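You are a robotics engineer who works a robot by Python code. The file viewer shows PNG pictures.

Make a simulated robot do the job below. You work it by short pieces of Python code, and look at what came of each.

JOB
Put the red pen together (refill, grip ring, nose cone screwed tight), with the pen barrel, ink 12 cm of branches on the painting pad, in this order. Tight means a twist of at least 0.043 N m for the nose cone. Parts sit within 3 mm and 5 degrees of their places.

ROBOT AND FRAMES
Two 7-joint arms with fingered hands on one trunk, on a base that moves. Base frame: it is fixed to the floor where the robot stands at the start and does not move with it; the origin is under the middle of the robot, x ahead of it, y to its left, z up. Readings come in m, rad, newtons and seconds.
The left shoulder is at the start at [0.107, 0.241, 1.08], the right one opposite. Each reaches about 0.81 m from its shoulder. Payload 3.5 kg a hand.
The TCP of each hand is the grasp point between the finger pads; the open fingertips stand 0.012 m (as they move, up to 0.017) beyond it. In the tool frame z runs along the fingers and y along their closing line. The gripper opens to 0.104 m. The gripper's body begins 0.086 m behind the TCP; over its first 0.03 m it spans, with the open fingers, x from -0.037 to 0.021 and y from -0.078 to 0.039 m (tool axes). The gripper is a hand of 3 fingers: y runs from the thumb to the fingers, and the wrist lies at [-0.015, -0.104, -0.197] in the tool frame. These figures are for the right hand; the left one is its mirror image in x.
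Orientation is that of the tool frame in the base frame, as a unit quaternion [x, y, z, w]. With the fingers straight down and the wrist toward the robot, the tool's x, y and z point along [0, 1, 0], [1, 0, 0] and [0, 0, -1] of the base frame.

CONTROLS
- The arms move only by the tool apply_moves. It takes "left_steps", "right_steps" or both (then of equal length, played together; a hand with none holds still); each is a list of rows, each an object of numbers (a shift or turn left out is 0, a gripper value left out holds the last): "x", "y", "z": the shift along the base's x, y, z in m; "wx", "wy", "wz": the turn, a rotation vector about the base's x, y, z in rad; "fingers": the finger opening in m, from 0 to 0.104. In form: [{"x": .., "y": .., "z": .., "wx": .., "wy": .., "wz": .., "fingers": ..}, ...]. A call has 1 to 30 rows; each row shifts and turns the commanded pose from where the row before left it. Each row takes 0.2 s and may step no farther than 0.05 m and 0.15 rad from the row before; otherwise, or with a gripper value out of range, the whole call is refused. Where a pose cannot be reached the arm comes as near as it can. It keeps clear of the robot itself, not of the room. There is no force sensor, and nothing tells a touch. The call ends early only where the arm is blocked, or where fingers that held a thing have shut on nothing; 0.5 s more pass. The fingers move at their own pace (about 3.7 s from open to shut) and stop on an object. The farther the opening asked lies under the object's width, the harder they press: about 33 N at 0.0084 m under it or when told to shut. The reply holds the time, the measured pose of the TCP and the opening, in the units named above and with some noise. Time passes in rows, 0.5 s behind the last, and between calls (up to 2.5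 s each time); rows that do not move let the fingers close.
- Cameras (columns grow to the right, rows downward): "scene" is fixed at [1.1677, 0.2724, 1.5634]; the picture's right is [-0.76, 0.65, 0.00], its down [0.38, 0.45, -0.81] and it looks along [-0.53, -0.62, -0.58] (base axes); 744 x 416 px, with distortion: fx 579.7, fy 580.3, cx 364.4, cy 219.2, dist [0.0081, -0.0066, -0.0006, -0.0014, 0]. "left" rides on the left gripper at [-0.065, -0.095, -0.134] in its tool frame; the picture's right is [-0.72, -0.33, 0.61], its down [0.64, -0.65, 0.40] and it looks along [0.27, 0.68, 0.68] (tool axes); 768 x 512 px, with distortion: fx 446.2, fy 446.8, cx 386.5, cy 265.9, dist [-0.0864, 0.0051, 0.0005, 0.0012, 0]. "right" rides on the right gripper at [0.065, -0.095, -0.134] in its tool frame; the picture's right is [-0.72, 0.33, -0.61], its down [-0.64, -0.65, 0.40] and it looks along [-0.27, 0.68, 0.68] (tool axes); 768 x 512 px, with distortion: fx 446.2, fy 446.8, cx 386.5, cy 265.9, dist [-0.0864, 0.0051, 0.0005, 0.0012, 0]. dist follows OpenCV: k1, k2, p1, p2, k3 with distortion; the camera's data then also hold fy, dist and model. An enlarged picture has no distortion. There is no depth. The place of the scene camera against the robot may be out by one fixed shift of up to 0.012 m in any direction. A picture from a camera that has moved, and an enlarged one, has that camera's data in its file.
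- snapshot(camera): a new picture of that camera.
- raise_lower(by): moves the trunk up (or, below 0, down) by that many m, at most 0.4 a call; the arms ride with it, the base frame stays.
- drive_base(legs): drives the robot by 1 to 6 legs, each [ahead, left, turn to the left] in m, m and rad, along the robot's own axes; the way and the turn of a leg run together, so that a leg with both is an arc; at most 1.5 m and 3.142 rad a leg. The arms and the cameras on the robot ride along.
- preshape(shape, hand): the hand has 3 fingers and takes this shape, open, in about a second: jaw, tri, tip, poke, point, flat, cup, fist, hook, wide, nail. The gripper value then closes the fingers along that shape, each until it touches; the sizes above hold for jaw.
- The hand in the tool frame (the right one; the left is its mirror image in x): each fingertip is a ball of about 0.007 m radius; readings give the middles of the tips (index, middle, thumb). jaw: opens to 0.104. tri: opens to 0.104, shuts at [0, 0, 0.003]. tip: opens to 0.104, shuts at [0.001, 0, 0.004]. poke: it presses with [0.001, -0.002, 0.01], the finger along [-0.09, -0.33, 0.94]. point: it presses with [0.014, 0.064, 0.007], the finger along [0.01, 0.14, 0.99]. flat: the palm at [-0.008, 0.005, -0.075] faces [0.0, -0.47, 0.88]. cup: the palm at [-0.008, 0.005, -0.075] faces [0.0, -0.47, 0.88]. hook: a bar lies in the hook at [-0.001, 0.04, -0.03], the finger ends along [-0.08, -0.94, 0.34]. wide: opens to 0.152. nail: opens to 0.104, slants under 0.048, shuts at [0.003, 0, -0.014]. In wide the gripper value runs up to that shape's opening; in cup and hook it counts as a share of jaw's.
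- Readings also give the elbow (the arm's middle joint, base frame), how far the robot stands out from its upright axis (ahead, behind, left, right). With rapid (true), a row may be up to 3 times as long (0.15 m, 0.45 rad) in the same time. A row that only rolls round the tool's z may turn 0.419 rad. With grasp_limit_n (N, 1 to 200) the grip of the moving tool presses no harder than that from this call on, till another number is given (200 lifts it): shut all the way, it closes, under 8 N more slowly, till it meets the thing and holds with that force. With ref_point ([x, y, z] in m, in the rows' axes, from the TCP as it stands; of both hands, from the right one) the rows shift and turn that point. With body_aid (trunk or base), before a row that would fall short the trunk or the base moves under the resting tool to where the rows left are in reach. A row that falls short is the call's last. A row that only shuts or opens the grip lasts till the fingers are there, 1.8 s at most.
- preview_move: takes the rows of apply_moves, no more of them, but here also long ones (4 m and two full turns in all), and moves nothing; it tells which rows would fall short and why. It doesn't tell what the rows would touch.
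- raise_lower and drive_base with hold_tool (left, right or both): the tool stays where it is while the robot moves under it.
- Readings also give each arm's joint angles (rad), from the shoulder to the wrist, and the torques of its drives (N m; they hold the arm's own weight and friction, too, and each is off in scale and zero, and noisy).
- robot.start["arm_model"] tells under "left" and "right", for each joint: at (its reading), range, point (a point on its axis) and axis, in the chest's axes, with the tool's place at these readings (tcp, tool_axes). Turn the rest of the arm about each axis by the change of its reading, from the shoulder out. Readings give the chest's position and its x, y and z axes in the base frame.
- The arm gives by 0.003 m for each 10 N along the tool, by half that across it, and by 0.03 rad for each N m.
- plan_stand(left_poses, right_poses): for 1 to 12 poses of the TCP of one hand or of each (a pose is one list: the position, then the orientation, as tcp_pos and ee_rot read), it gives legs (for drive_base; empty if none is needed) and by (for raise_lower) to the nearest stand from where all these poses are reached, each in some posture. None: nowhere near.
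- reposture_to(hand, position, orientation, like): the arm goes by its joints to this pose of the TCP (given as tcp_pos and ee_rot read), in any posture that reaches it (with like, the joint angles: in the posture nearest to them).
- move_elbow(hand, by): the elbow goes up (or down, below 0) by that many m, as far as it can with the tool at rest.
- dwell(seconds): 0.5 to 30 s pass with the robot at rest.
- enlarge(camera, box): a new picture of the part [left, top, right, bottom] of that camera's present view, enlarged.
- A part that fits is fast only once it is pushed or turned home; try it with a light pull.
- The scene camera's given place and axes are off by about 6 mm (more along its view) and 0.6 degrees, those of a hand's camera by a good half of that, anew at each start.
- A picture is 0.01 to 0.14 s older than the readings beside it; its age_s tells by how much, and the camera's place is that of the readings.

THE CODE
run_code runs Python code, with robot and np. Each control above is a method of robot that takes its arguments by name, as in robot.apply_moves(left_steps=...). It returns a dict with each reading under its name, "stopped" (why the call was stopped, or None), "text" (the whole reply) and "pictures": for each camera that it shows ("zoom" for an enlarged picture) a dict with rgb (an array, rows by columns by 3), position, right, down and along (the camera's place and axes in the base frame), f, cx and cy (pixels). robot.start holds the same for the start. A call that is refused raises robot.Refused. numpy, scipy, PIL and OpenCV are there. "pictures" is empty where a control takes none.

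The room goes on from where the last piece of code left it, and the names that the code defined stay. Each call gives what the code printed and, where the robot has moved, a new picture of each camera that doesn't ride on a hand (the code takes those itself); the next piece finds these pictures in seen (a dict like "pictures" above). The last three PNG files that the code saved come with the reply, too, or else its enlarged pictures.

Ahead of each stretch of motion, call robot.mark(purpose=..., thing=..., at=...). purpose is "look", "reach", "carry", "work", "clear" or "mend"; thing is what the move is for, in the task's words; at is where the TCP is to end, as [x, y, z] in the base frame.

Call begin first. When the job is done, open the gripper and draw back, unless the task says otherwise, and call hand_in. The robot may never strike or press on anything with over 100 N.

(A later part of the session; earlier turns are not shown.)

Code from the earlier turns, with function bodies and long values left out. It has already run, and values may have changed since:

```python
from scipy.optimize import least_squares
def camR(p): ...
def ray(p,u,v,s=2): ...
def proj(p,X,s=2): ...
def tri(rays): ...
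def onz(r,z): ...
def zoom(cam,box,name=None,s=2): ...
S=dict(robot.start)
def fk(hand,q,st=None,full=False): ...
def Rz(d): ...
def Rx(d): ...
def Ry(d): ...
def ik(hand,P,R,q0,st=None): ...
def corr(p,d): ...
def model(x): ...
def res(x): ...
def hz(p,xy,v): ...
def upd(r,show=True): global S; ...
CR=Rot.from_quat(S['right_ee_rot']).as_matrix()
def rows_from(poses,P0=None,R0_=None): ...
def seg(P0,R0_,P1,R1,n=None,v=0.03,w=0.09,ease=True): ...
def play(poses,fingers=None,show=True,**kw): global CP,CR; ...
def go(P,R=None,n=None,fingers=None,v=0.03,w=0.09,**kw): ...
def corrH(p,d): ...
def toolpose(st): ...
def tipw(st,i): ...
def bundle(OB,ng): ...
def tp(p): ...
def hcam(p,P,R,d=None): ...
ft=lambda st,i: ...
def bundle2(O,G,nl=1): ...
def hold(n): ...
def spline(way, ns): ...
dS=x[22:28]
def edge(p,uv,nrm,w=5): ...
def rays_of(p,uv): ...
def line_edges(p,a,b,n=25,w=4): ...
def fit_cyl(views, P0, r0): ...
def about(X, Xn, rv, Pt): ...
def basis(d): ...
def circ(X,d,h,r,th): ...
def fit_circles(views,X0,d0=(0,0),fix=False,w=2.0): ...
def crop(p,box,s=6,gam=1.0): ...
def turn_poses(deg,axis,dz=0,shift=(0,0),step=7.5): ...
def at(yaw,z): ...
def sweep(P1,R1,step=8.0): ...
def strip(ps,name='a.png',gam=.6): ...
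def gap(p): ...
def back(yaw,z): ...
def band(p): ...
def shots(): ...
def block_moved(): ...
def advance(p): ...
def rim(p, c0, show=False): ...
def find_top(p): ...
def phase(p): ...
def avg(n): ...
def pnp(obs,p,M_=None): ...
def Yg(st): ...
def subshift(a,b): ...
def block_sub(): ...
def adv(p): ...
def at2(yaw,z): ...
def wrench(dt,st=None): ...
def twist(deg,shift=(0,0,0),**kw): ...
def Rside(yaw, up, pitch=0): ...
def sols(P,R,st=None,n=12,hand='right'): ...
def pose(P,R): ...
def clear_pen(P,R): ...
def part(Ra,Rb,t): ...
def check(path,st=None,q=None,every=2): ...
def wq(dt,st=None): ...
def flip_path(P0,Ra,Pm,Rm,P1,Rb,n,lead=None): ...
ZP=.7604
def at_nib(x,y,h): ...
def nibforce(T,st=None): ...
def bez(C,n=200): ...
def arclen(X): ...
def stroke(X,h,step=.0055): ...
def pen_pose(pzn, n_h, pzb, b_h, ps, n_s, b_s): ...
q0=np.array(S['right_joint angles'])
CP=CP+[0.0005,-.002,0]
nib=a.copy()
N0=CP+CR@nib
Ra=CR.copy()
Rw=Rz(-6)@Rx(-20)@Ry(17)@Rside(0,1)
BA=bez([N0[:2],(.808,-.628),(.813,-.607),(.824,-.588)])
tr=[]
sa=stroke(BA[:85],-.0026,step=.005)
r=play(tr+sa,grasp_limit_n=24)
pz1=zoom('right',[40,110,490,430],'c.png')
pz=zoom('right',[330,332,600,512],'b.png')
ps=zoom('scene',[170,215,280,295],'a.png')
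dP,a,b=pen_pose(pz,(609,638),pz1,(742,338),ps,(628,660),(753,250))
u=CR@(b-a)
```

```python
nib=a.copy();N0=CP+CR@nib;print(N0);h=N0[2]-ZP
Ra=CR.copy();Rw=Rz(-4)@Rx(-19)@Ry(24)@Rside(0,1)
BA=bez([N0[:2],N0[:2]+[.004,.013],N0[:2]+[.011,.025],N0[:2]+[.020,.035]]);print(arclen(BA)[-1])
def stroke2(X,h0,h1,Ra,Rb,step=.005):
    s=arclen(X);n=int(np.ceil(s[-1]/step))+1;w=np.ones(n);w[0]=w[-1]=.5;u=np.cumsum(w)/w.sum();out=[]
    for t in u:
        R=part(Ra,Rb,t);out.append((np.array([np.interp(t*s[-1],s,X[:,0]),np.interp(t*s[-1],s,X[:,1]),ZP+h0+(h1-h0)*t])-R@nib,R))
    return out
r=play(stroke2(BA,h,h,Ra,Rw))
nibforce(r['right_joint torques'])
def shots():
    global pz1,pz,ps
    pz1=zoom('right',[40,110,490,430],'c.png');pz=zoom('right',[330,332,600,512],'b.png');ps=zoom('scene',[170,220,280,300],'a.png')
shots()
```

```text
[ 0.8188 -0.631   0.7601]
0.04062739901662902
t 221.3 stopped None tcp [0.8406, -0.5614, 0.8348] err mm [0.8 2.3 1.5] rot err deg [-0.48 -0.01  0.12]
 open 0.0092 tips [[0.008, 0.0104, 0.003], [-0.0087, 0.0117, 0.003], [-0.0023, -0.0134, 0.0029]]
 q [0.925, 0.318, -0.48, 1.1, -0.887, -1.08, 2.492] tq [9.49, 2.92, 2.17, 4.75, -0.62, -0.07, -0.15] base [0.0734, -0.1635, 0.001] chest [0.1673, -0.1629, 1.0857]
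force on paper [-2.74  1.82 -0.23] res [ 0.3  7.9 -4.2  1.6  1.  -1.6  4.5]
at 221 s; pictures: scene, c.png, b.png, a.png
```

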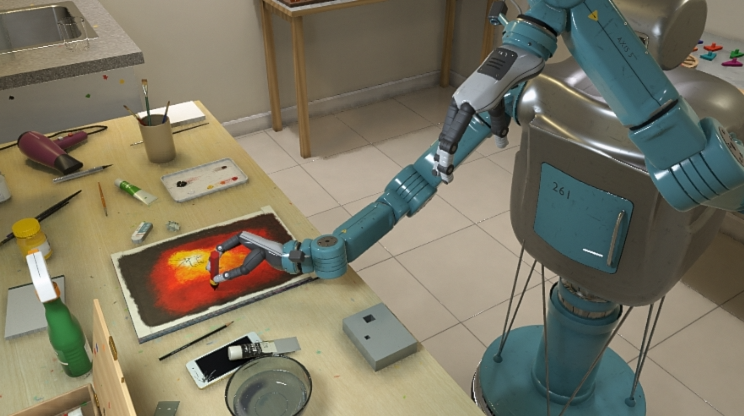

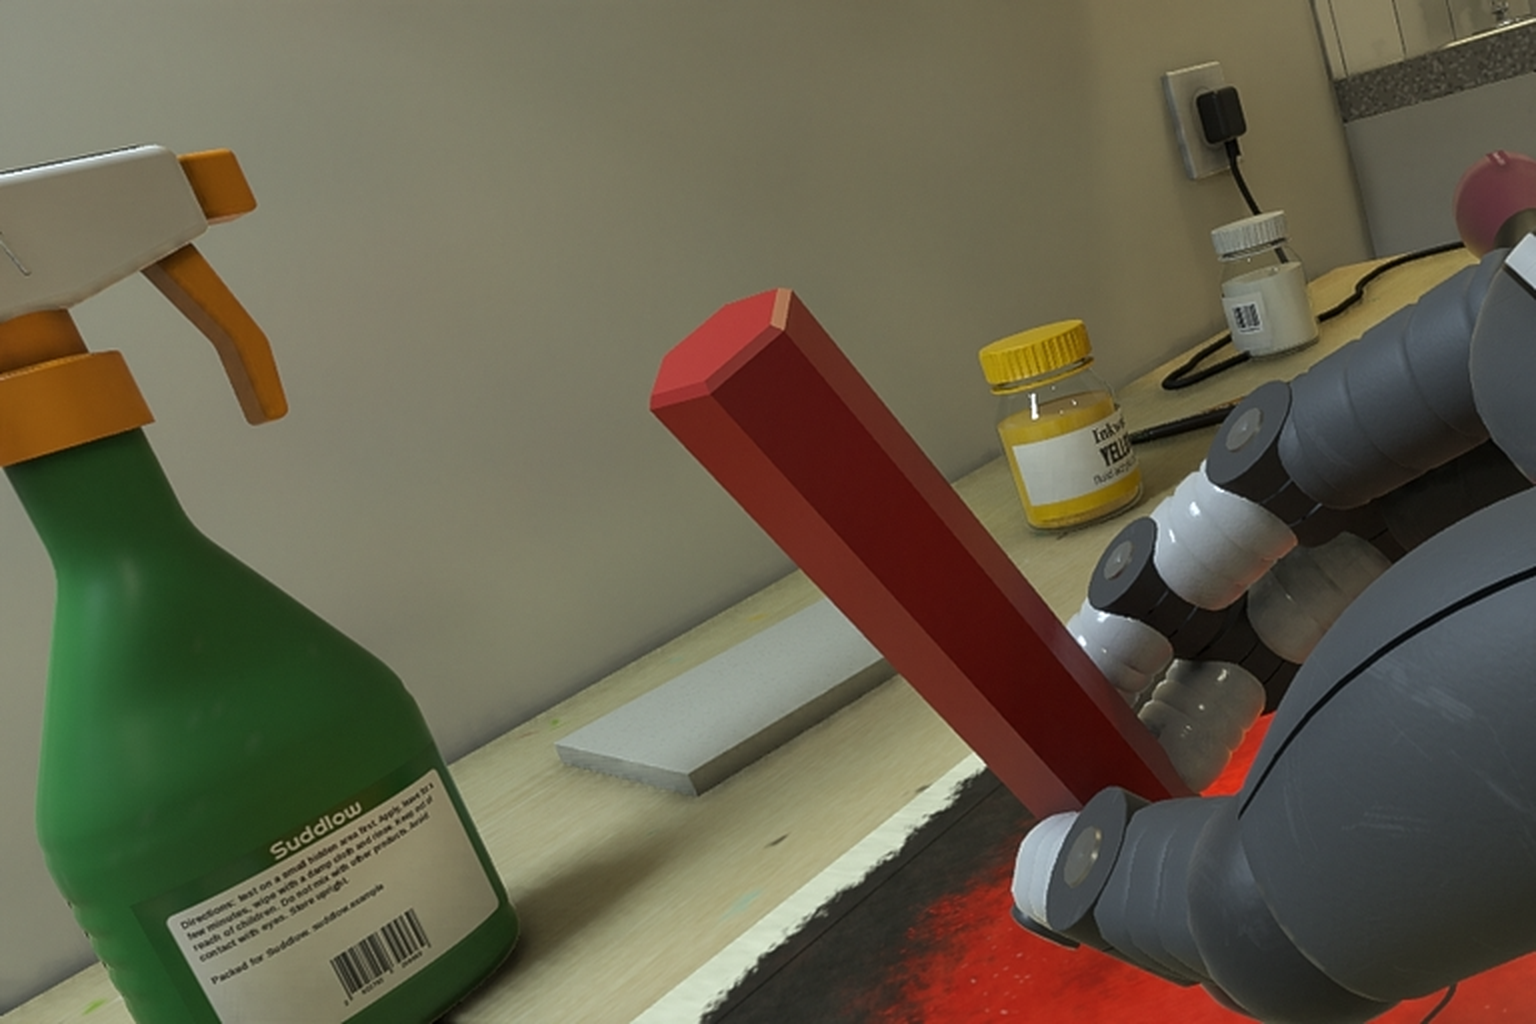

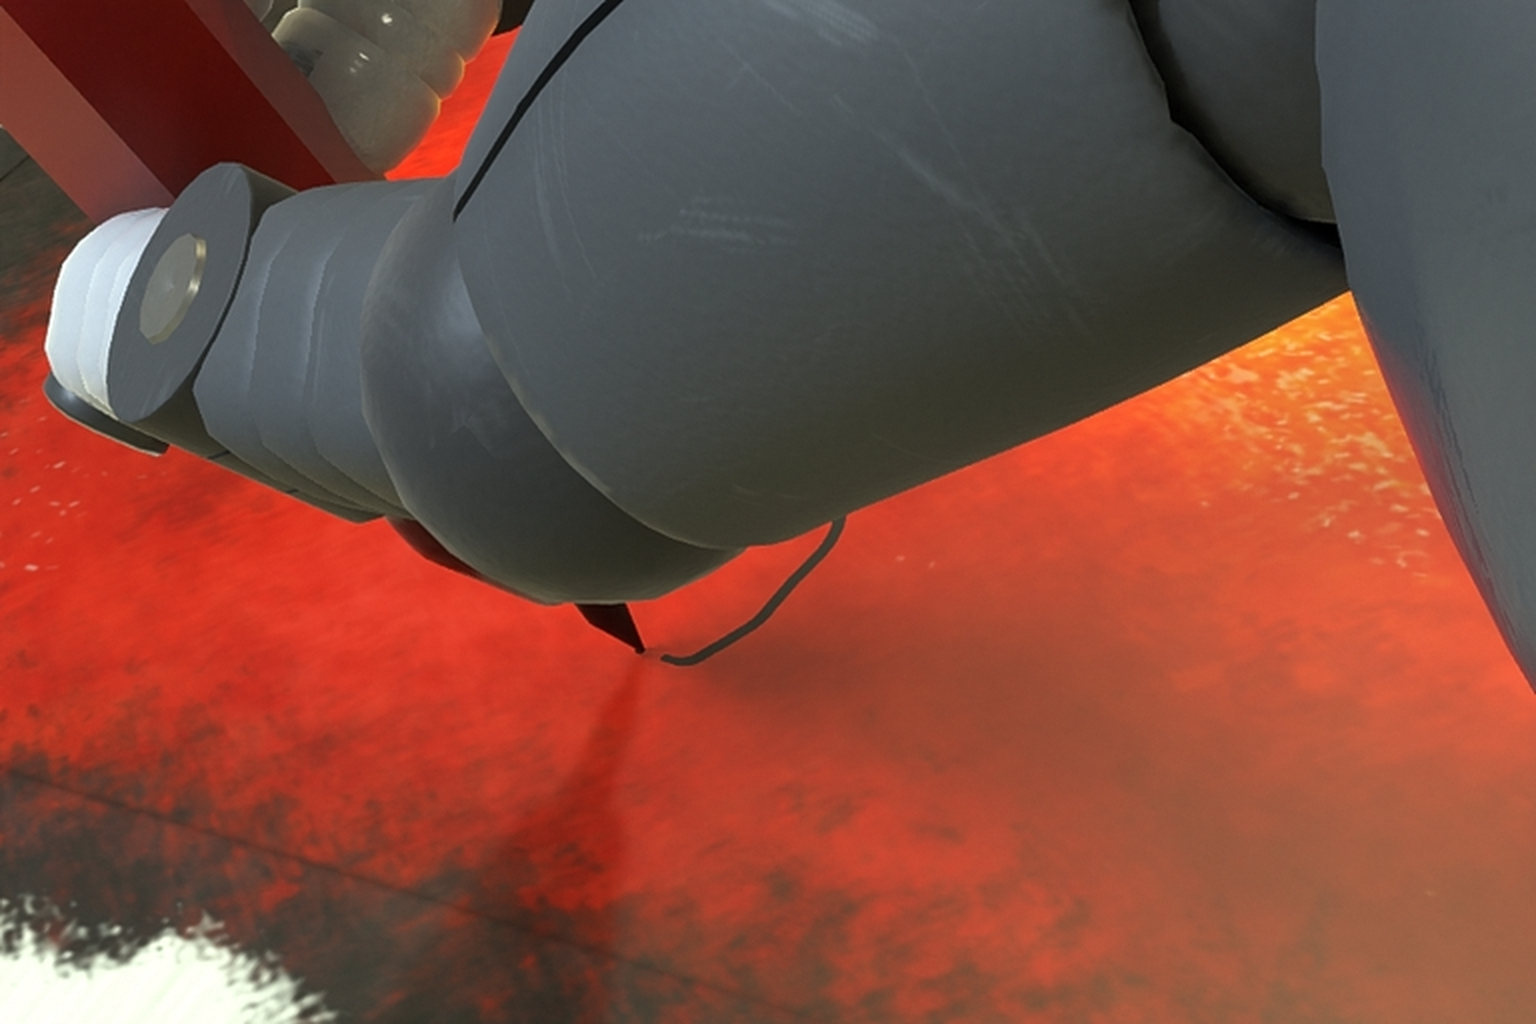

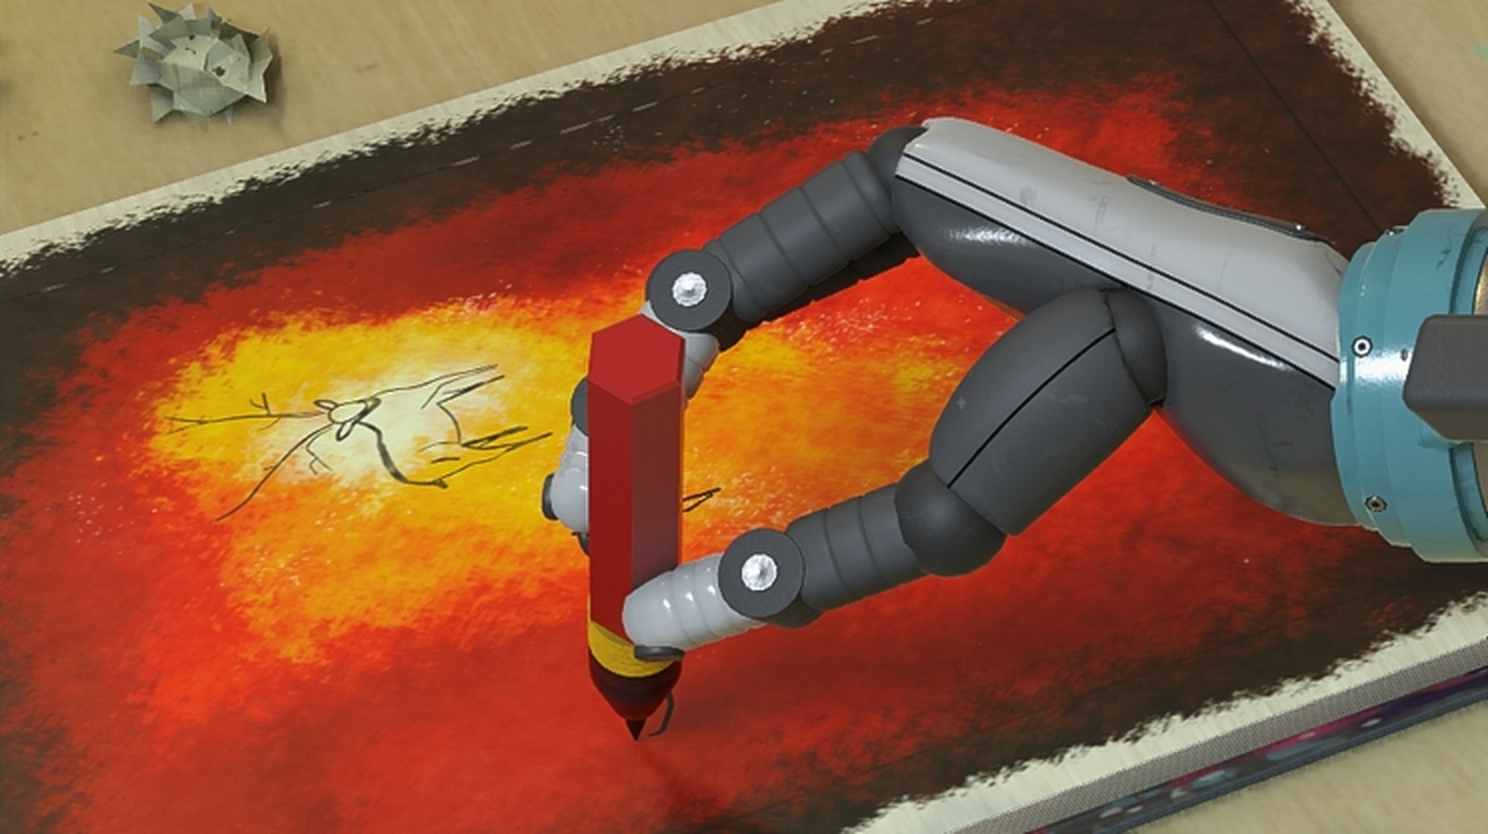

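```python
dP,a,b=pen_pose(pz,(642,653),pz1,(722,342),ps,(637,741),(636,358))
nib=a.copy();N0=CP+CR@nib;print(N0)
Ra=CR.copy();Rw=Rz(4)@Rx(-10)@Ry(21)@Rside(0,1)
def hop(N0,N1,Ra,Rb,n,up=.006):
    out=[]
    for t in np.arange(1,n+1)/n:
        s=t*t*(3-2*t);R=part(Ra,Rb,s);out.append((N0+(N1-N0)*s+[0,0,up*np.sin(np.pi*t)]-R@nib,R))
    return out
robot.mark(purpose='work',thing='painting pad',at=at_nib(.789,-.652,0)[0].tolist())
r=play(hop(N0,np.array([.757,-.655,ZP+.003]),Ra,Rw,10,.008))
shots()
```

```text
hand shift [ 0.0001 -0.0002 -0.0008] nib [-0.0739  0.0058  0.0307] butt [ 0.0715 -0.0082 -0.0267] m 21.5 side -5.1 nib world [ 0.8356 -0.5952  0.7588] res [ 0.3 -0.8 -0.6  0.9  0.1  1.  -0.  -1.  -0.2  0.3 -0.   0.8  0.1 -0.1 -0.4]
[ 0.8355 -0.595   0.7596]
t 223.7 stopped None tcp [0.754, -0.6345, 0.8422] err mm [0.5 1.1 1.1] rot err deg [-0.41  0.04 -0.  ]
 open 0.0093 tips [[0.0071, 0.012, 0.0036], [-0.0069, 0.0116, 0.0025], [0.0024, -0.0133, 0.0025]]
 q [0.541, 0.682, -0.284, 1.621, -0.515, -0.949, 2.459] tq [7.18, 9.19, 3.71, 4.18, -0.94, 0.31, 0.0] base [0.0734, -0.1635, -0.001] chest [0.1675, -0.1631, 1.0857]
at 224 s; pictures: scene, c.png, b.png, a.png
```

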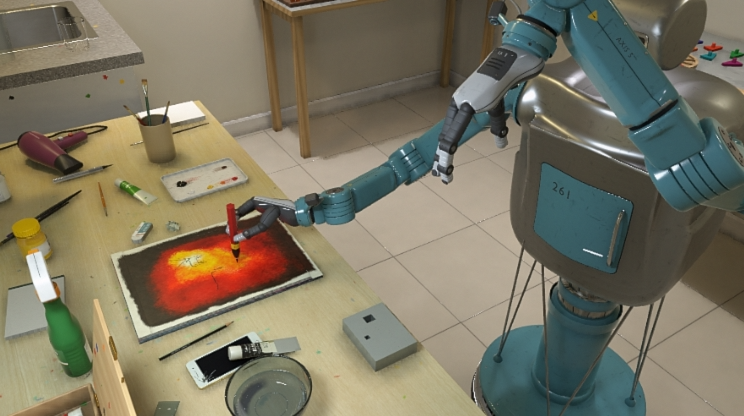

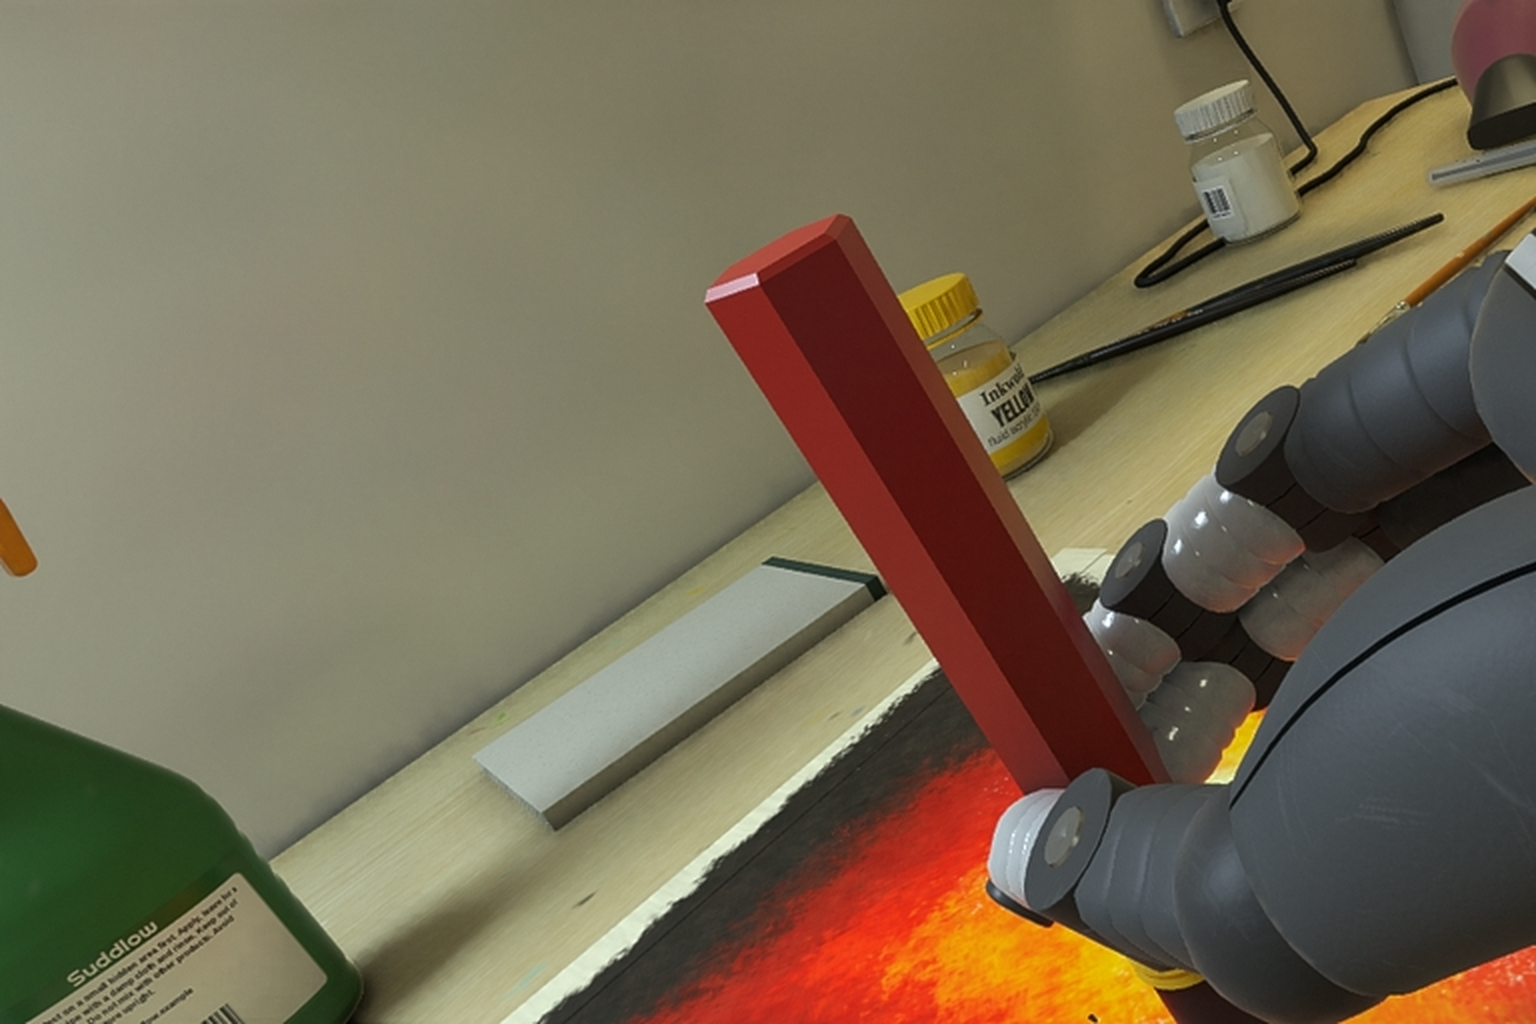

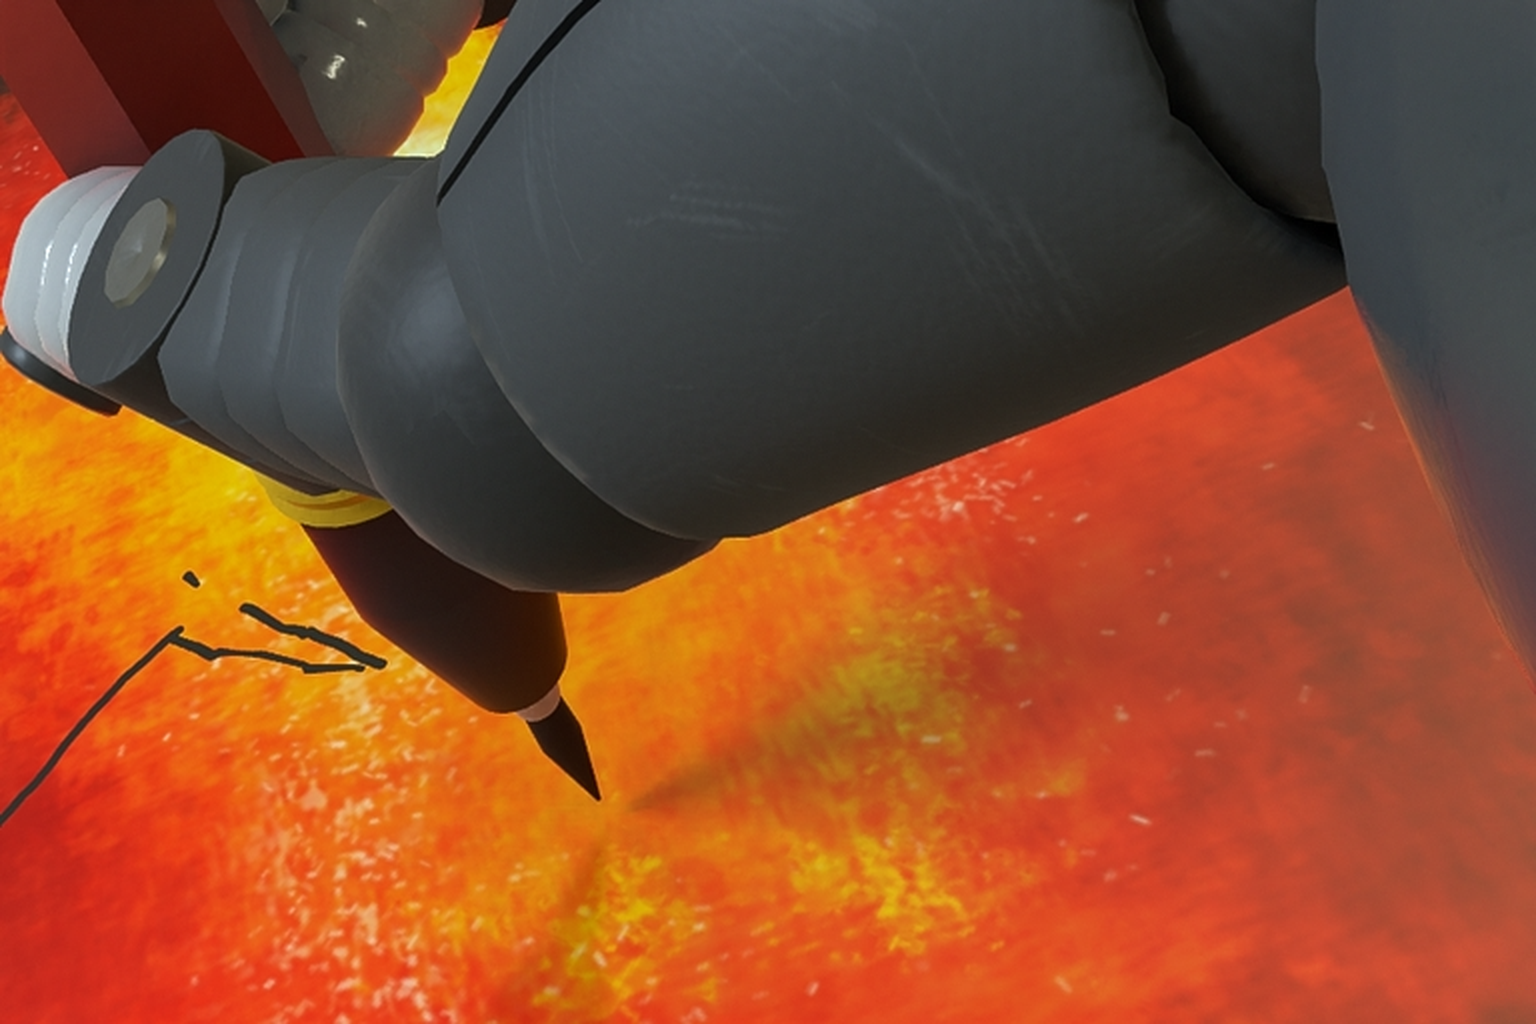

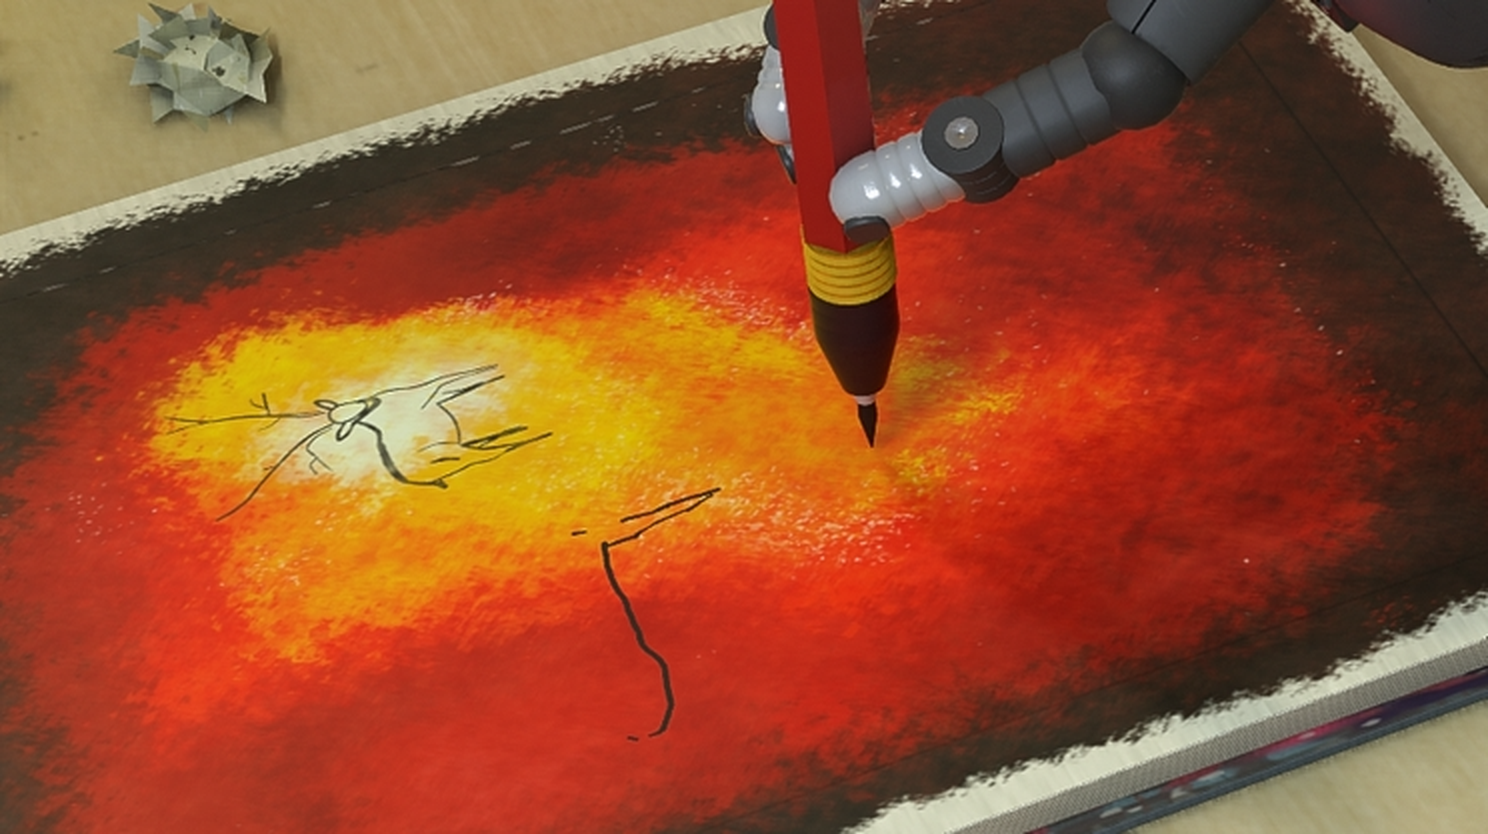

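```python
cs=corr(ps,dS)
def plen(c,pts):
    X=np.array([onz(ray(c,*p),ZP) for p in pts]);return arclen(X)[-1]
Ls=[plen(cs,p) for p in[[(573,534),(585,532)],[(622,521),(660,510),(667,505),(719,489)],[(712,494),(688,509),(665,518),(636,534),(604,545)],[(604,545),(611,578),(626,600),(643,647),(664,665),(671,705),(663,730),(650,736)]]];print(np.array(Ls),sum(Ls))
ps=zoom('scene',[185,198,305,278],'a.png')
```

```text
[0.0024 0.0208 0.0251 0.0645] 0.1128014459261215
at 224 s; pictures: a.png
```

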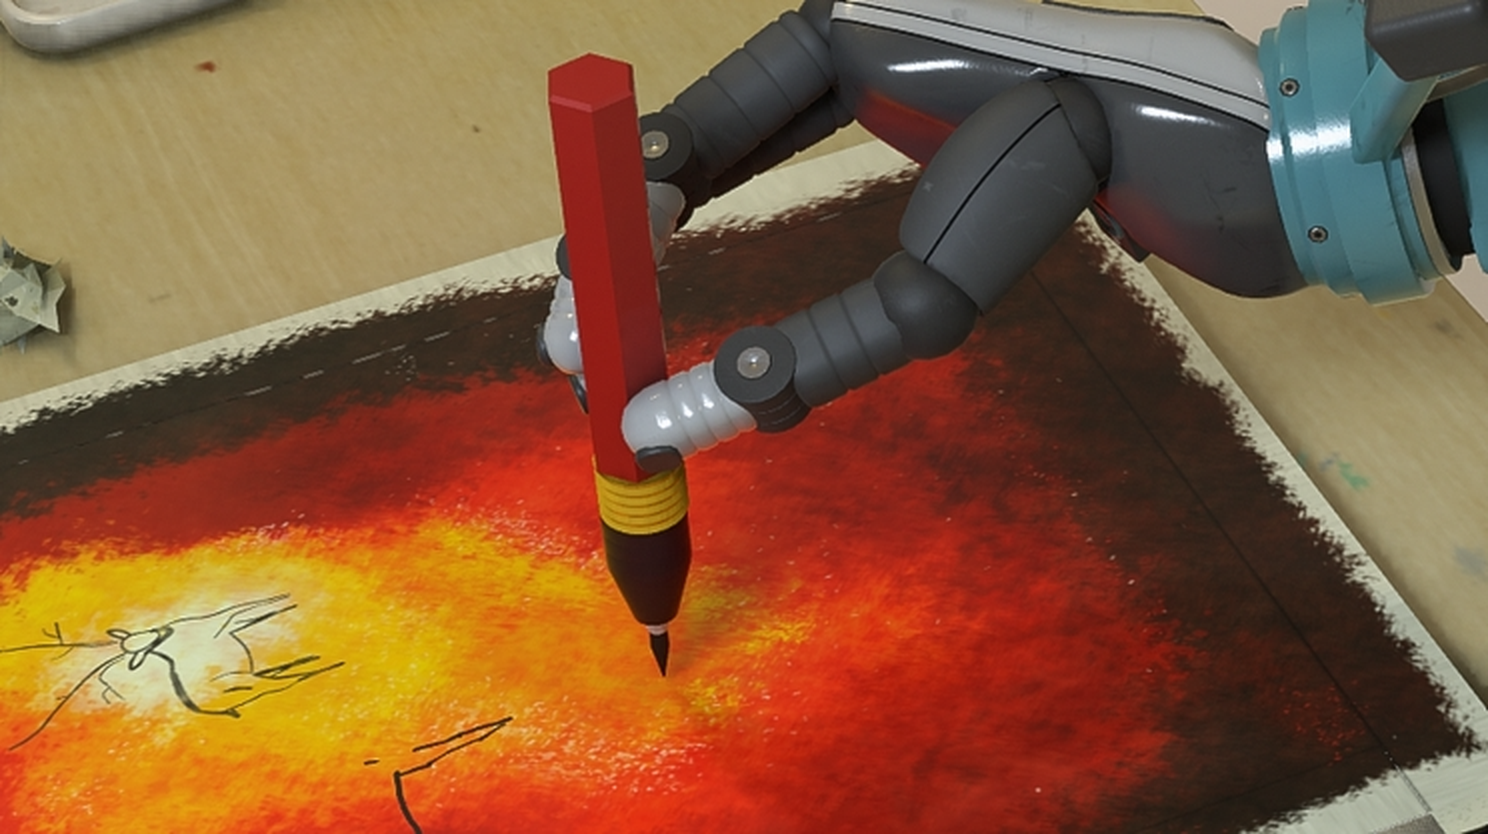

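```python
dP,a,b=pen_pose(pz,(600,800),pz1,(776,253),ps,(665,677),(591,80))
u=CR@(b-a);print(np.degrees(np.arctan2(u[:2],u[2])))
ch=hcam(pz,CP+dP,CR);cs=corr(ps,dS)
for n_,p1,p2 in[('nib',(600,800),(665,677)),('base',(385,664),(512,717)),('twig',(241,608),(414,750)),('dot',(191,579),(372,762))]:print(n_,tri([ray(ch,*p1),ray(cs,*p2)]))
```

```text
hand shift [-0.      0.0001 -0.0004] nib [-0.0722 -0.0091  0.0296] butt [ 0.074   0.0072 -0.0255] m 20.6 side 6.0 nib world [ 0.7555 -0.6399  0.7624] res [-0.2 -0.3  0.   0.4  0.2  0.1 -0.2 -0.2  0.2  0.3  0.2  0.8 -0.   0.  -0.2]
[0.098  4.0425]
nib (array([ 0.7555, -0.64  ,  0.7623]), [0.1, 0.1])
base (array([ 0.7853, -0.6512,  0.7605]), [0.2, 0.2])
twig (array([ 0.8058, -0.655 ,  0.7604]), [0.3, 0.3])
dot (array([ 0.8142, -0.6575,  0.7604]), [0.2, 0.2])
at 224 s; pictures: none, as the robot has not moved
```

```python
CP=CP+dP;nib=a.copy();N0=CP+CR@nib;Rw=CR.copy()
BS=bez([N0[:2],(.765,-.645),(.775,-.648),(.7865,-.6515)]);print(arclen(BS)[-1])
r=play([at_nib(*N0[:2],.0004),at_nib(*N0[:2],-.0012)]+stroke2(BS,-.0016,-.0019,Rw,Rw,step=.0045))
nibforce(r['right_joint torques'])
pz1=zoom('right',[40,110,490,430],'c.png');pz=zoom('right',[330,332,600,512],'b.png');ps=zoom('scene',[160,200,300,295],'a.png')
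```

```text
0.03314077891462311
t 226.3 stopped None tcp [0.7849, -0.6454, 0.8388] err mm [0.4 1.7 1.9] rot err deg [-0.41  0.13 -0.01]
 open 0.0092 tips [[0.0067, 0.0129, 0.0043], [-0.0076, 0.0111, 0.0026], [0.0011, -0.0134, 0.0029]]
 q [0.653, 0.635, -0.304, 1.449, -0.527, -0.862, 2.447] tq [7.22, 7.82, 3.12, 2.97, -0.37, 0.05, -0.22] base [0.0734, -0.1635, 0.001] chest [0.1672, -0.1628, 1.0857]
force on paper [ 2.61 -1.47 -4.07] res [-3.9  2.7 -0.8  0.6 -1.7 -1.1  5.7]
at 226 s; pictures: scene, c.png, b.png, a.png
```

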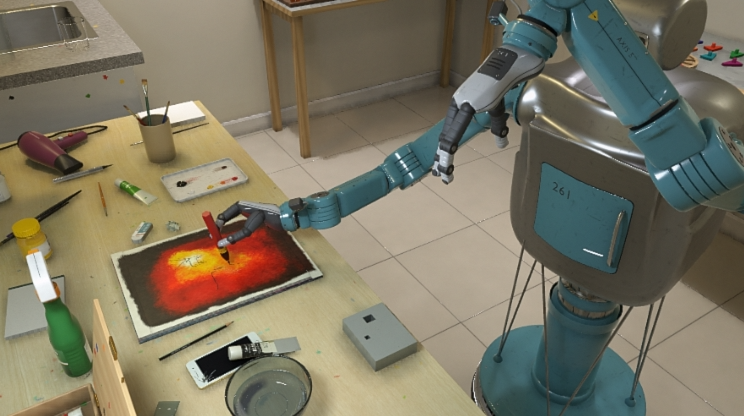

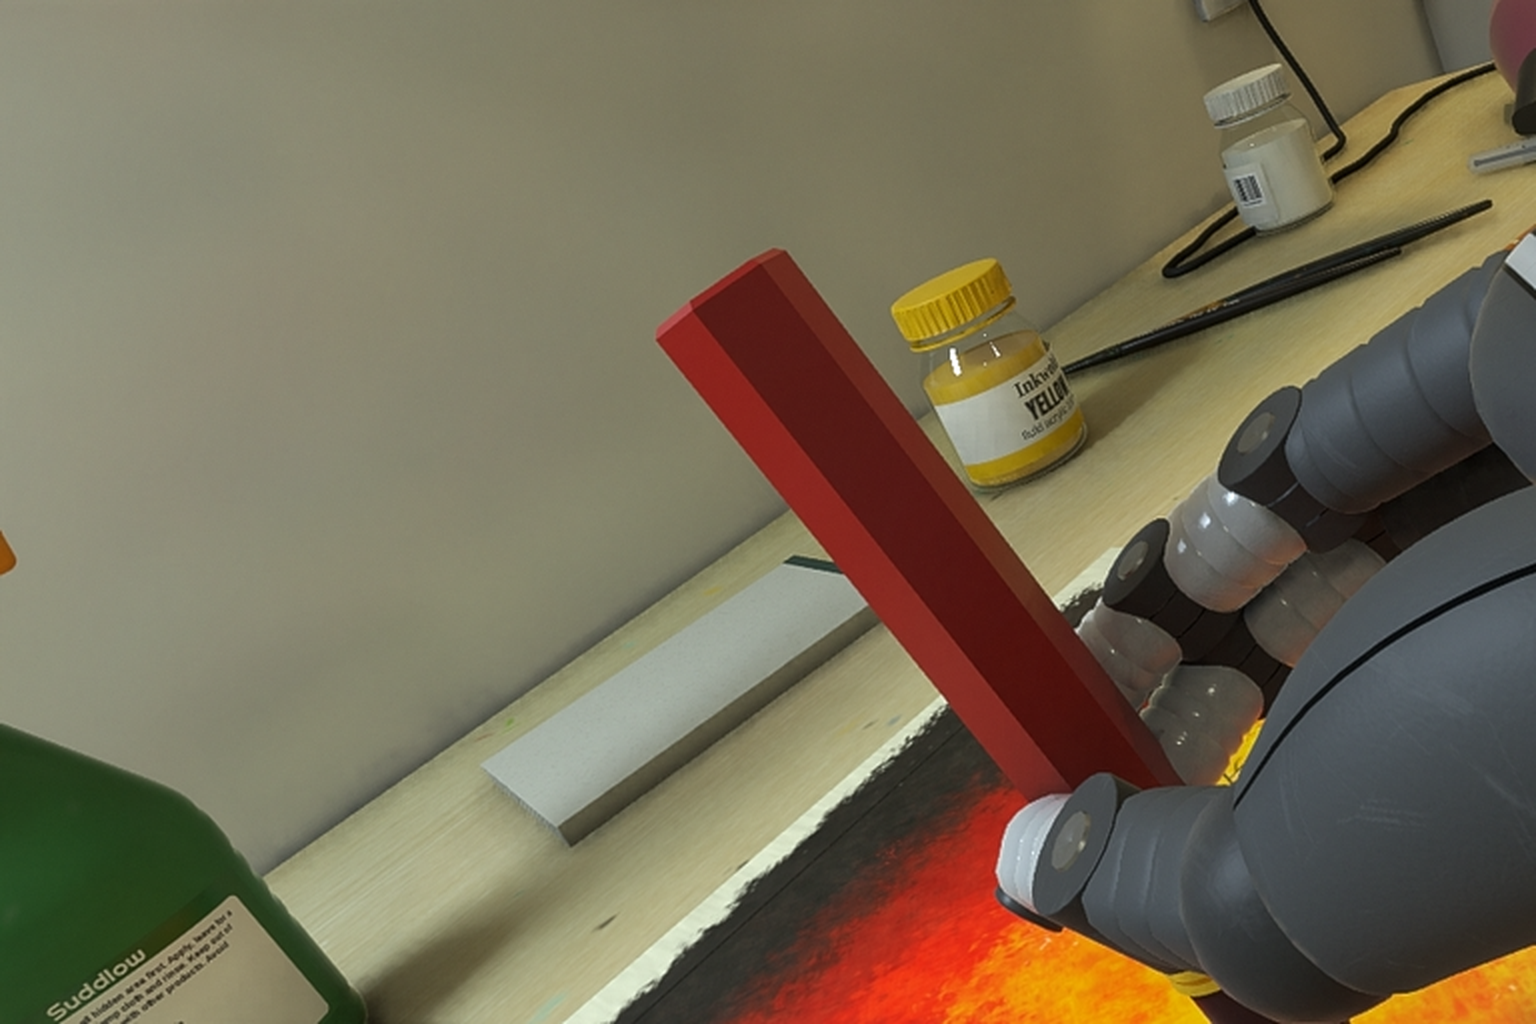

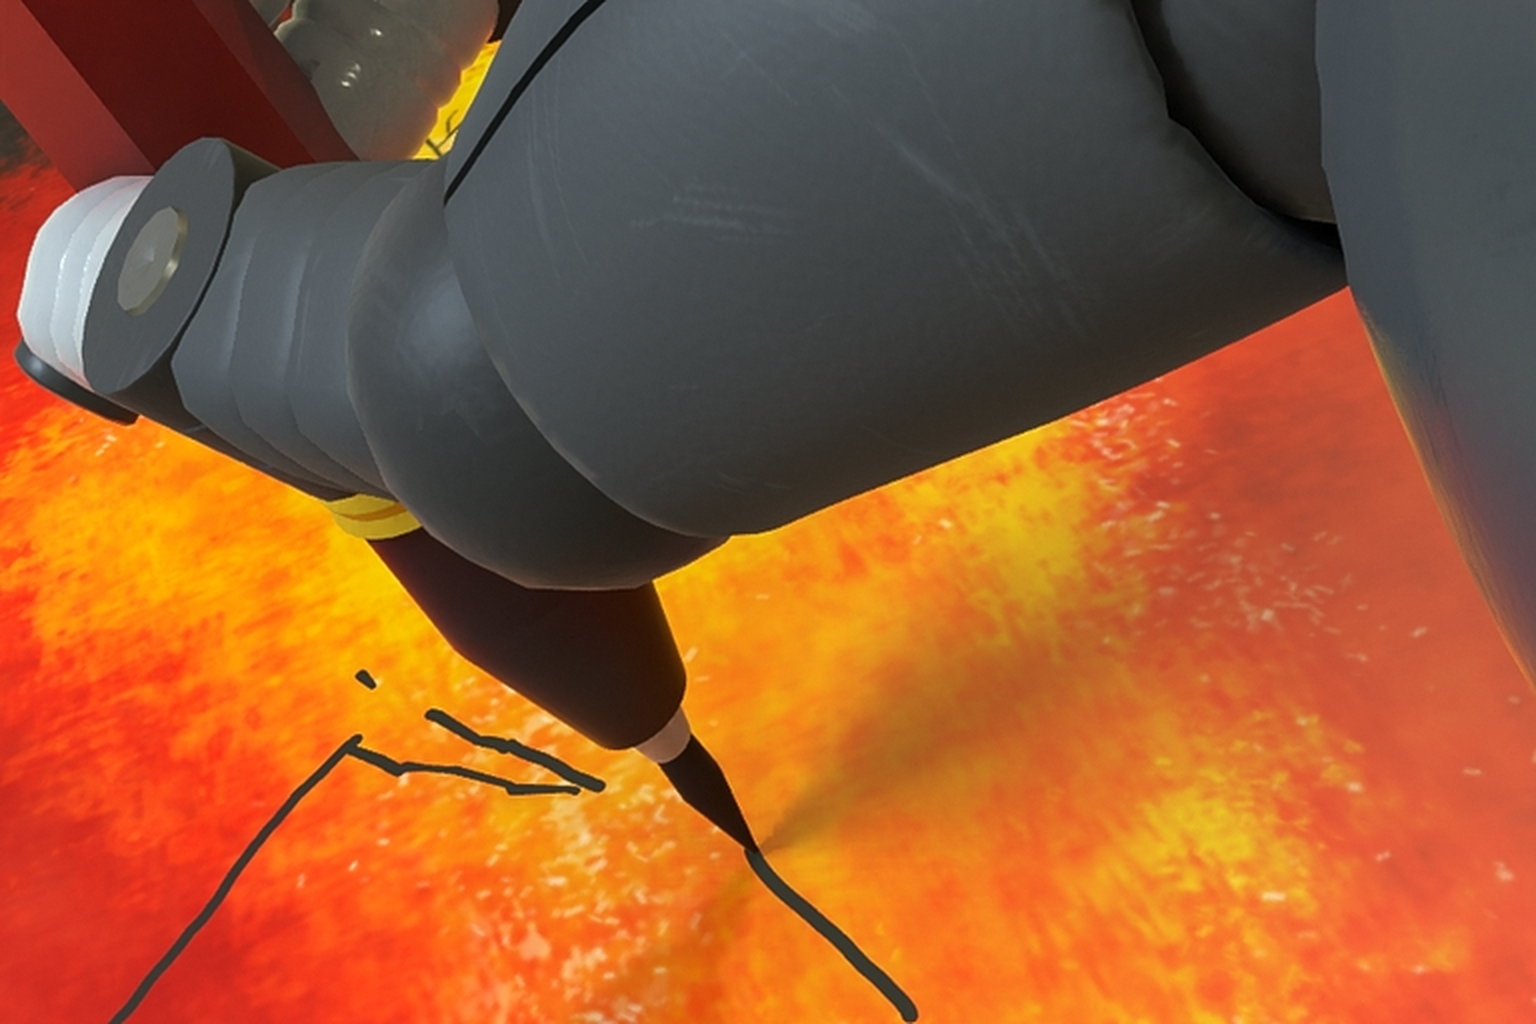

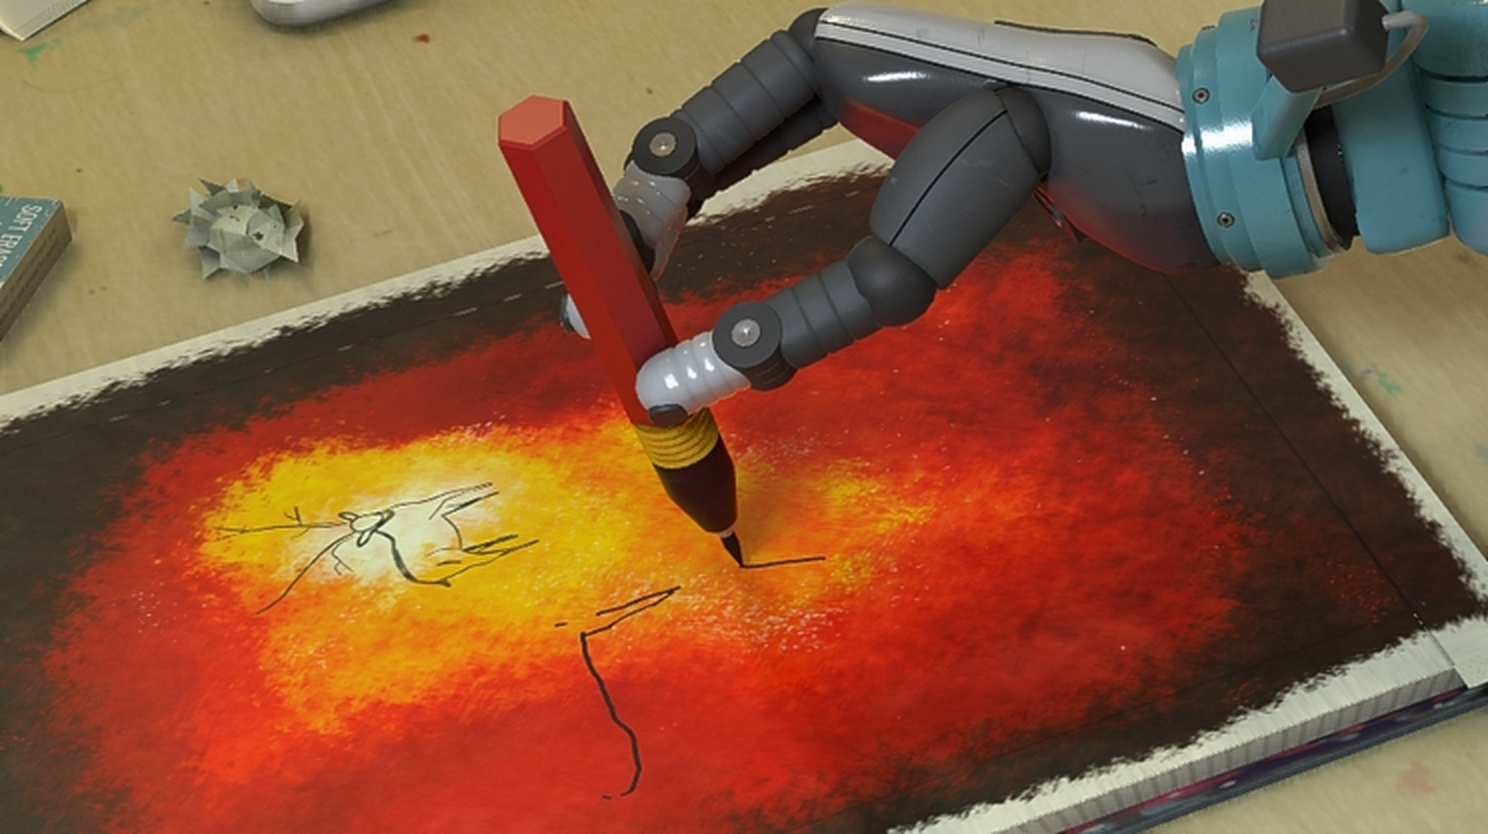

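```python
dP,a,b=pen_pose(pz,(757,852),pz1,(722,291),ps,(743,567),(534,121))
nib=a.copy();N0=CP+CR@nib;Nt=CP+dP+CR@nib;h=N0[2]-ZP;print(N0,h)
dv=np.array([.7853,-.6512])-Nt[:2];dv*=1+.003/np.linalg.norm(dv);print(dv)
BS=np.linspace(N0[:2],N0[:2]+dv,20)
r=play(stroke2(BS,h,h,Rw,Rw,step=.0045))
nibforce(r['right_joint torques'])
pz1=zoom('right',[40,110,490,430],'c.png');pz=zoom('right',[330,332,600,512],'b.png');ps=zoom('scene',[160,200,300,295],'a.png')
```

```text
hand shift [-0.0009 -0.     -0.0002] nib [-0.0766 -0.0125  0.014 ] butt [ 0.0767  0.0117 -0.0091] m 8.6 side 8.9 nib world [ 0.7693 -0.6491  0.7591] res [ 0.1 -0.2 -0.3  0.5  0.1  0.6 -0.2 -0.5 -0.2  0.2 -0.3  0.8 -0.4 -0.  -0.1]
[ 0.7702 -0.6491  0.7593] -0.0010618470259163848
[ 0.019  -0.0025]
t 227.8 stopped None tcp [0.8039, -0.649, 0.8377] err mm [0.4 0.6 0.8] rot err deg [-0.51 -0.03 -0.06]
 open 0.009 tips [[0.0078, 0.011, 0.0031], [-0.0062, 0.0142, 0.0038], [-0.0056, -0.0121, 0.0031]]
 q [0.731, 0.614, -0.34, 1.344, -0.545, -0.824, 2.468] tq [8.68, 7.36, 3.41, 4.42, -0.85, 0.33, 0.03] base [0.0734, -0.1635, -0.001] chest [0.1673, -0.1631, 1.0861]
force on paper [ 2.06 -0.73 -0.76] res [ 2.   5.   1.2  0.3  3.4 -0.  -0.7]
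at 228 s; pictures: scene, c.png, b.png, a.png
```

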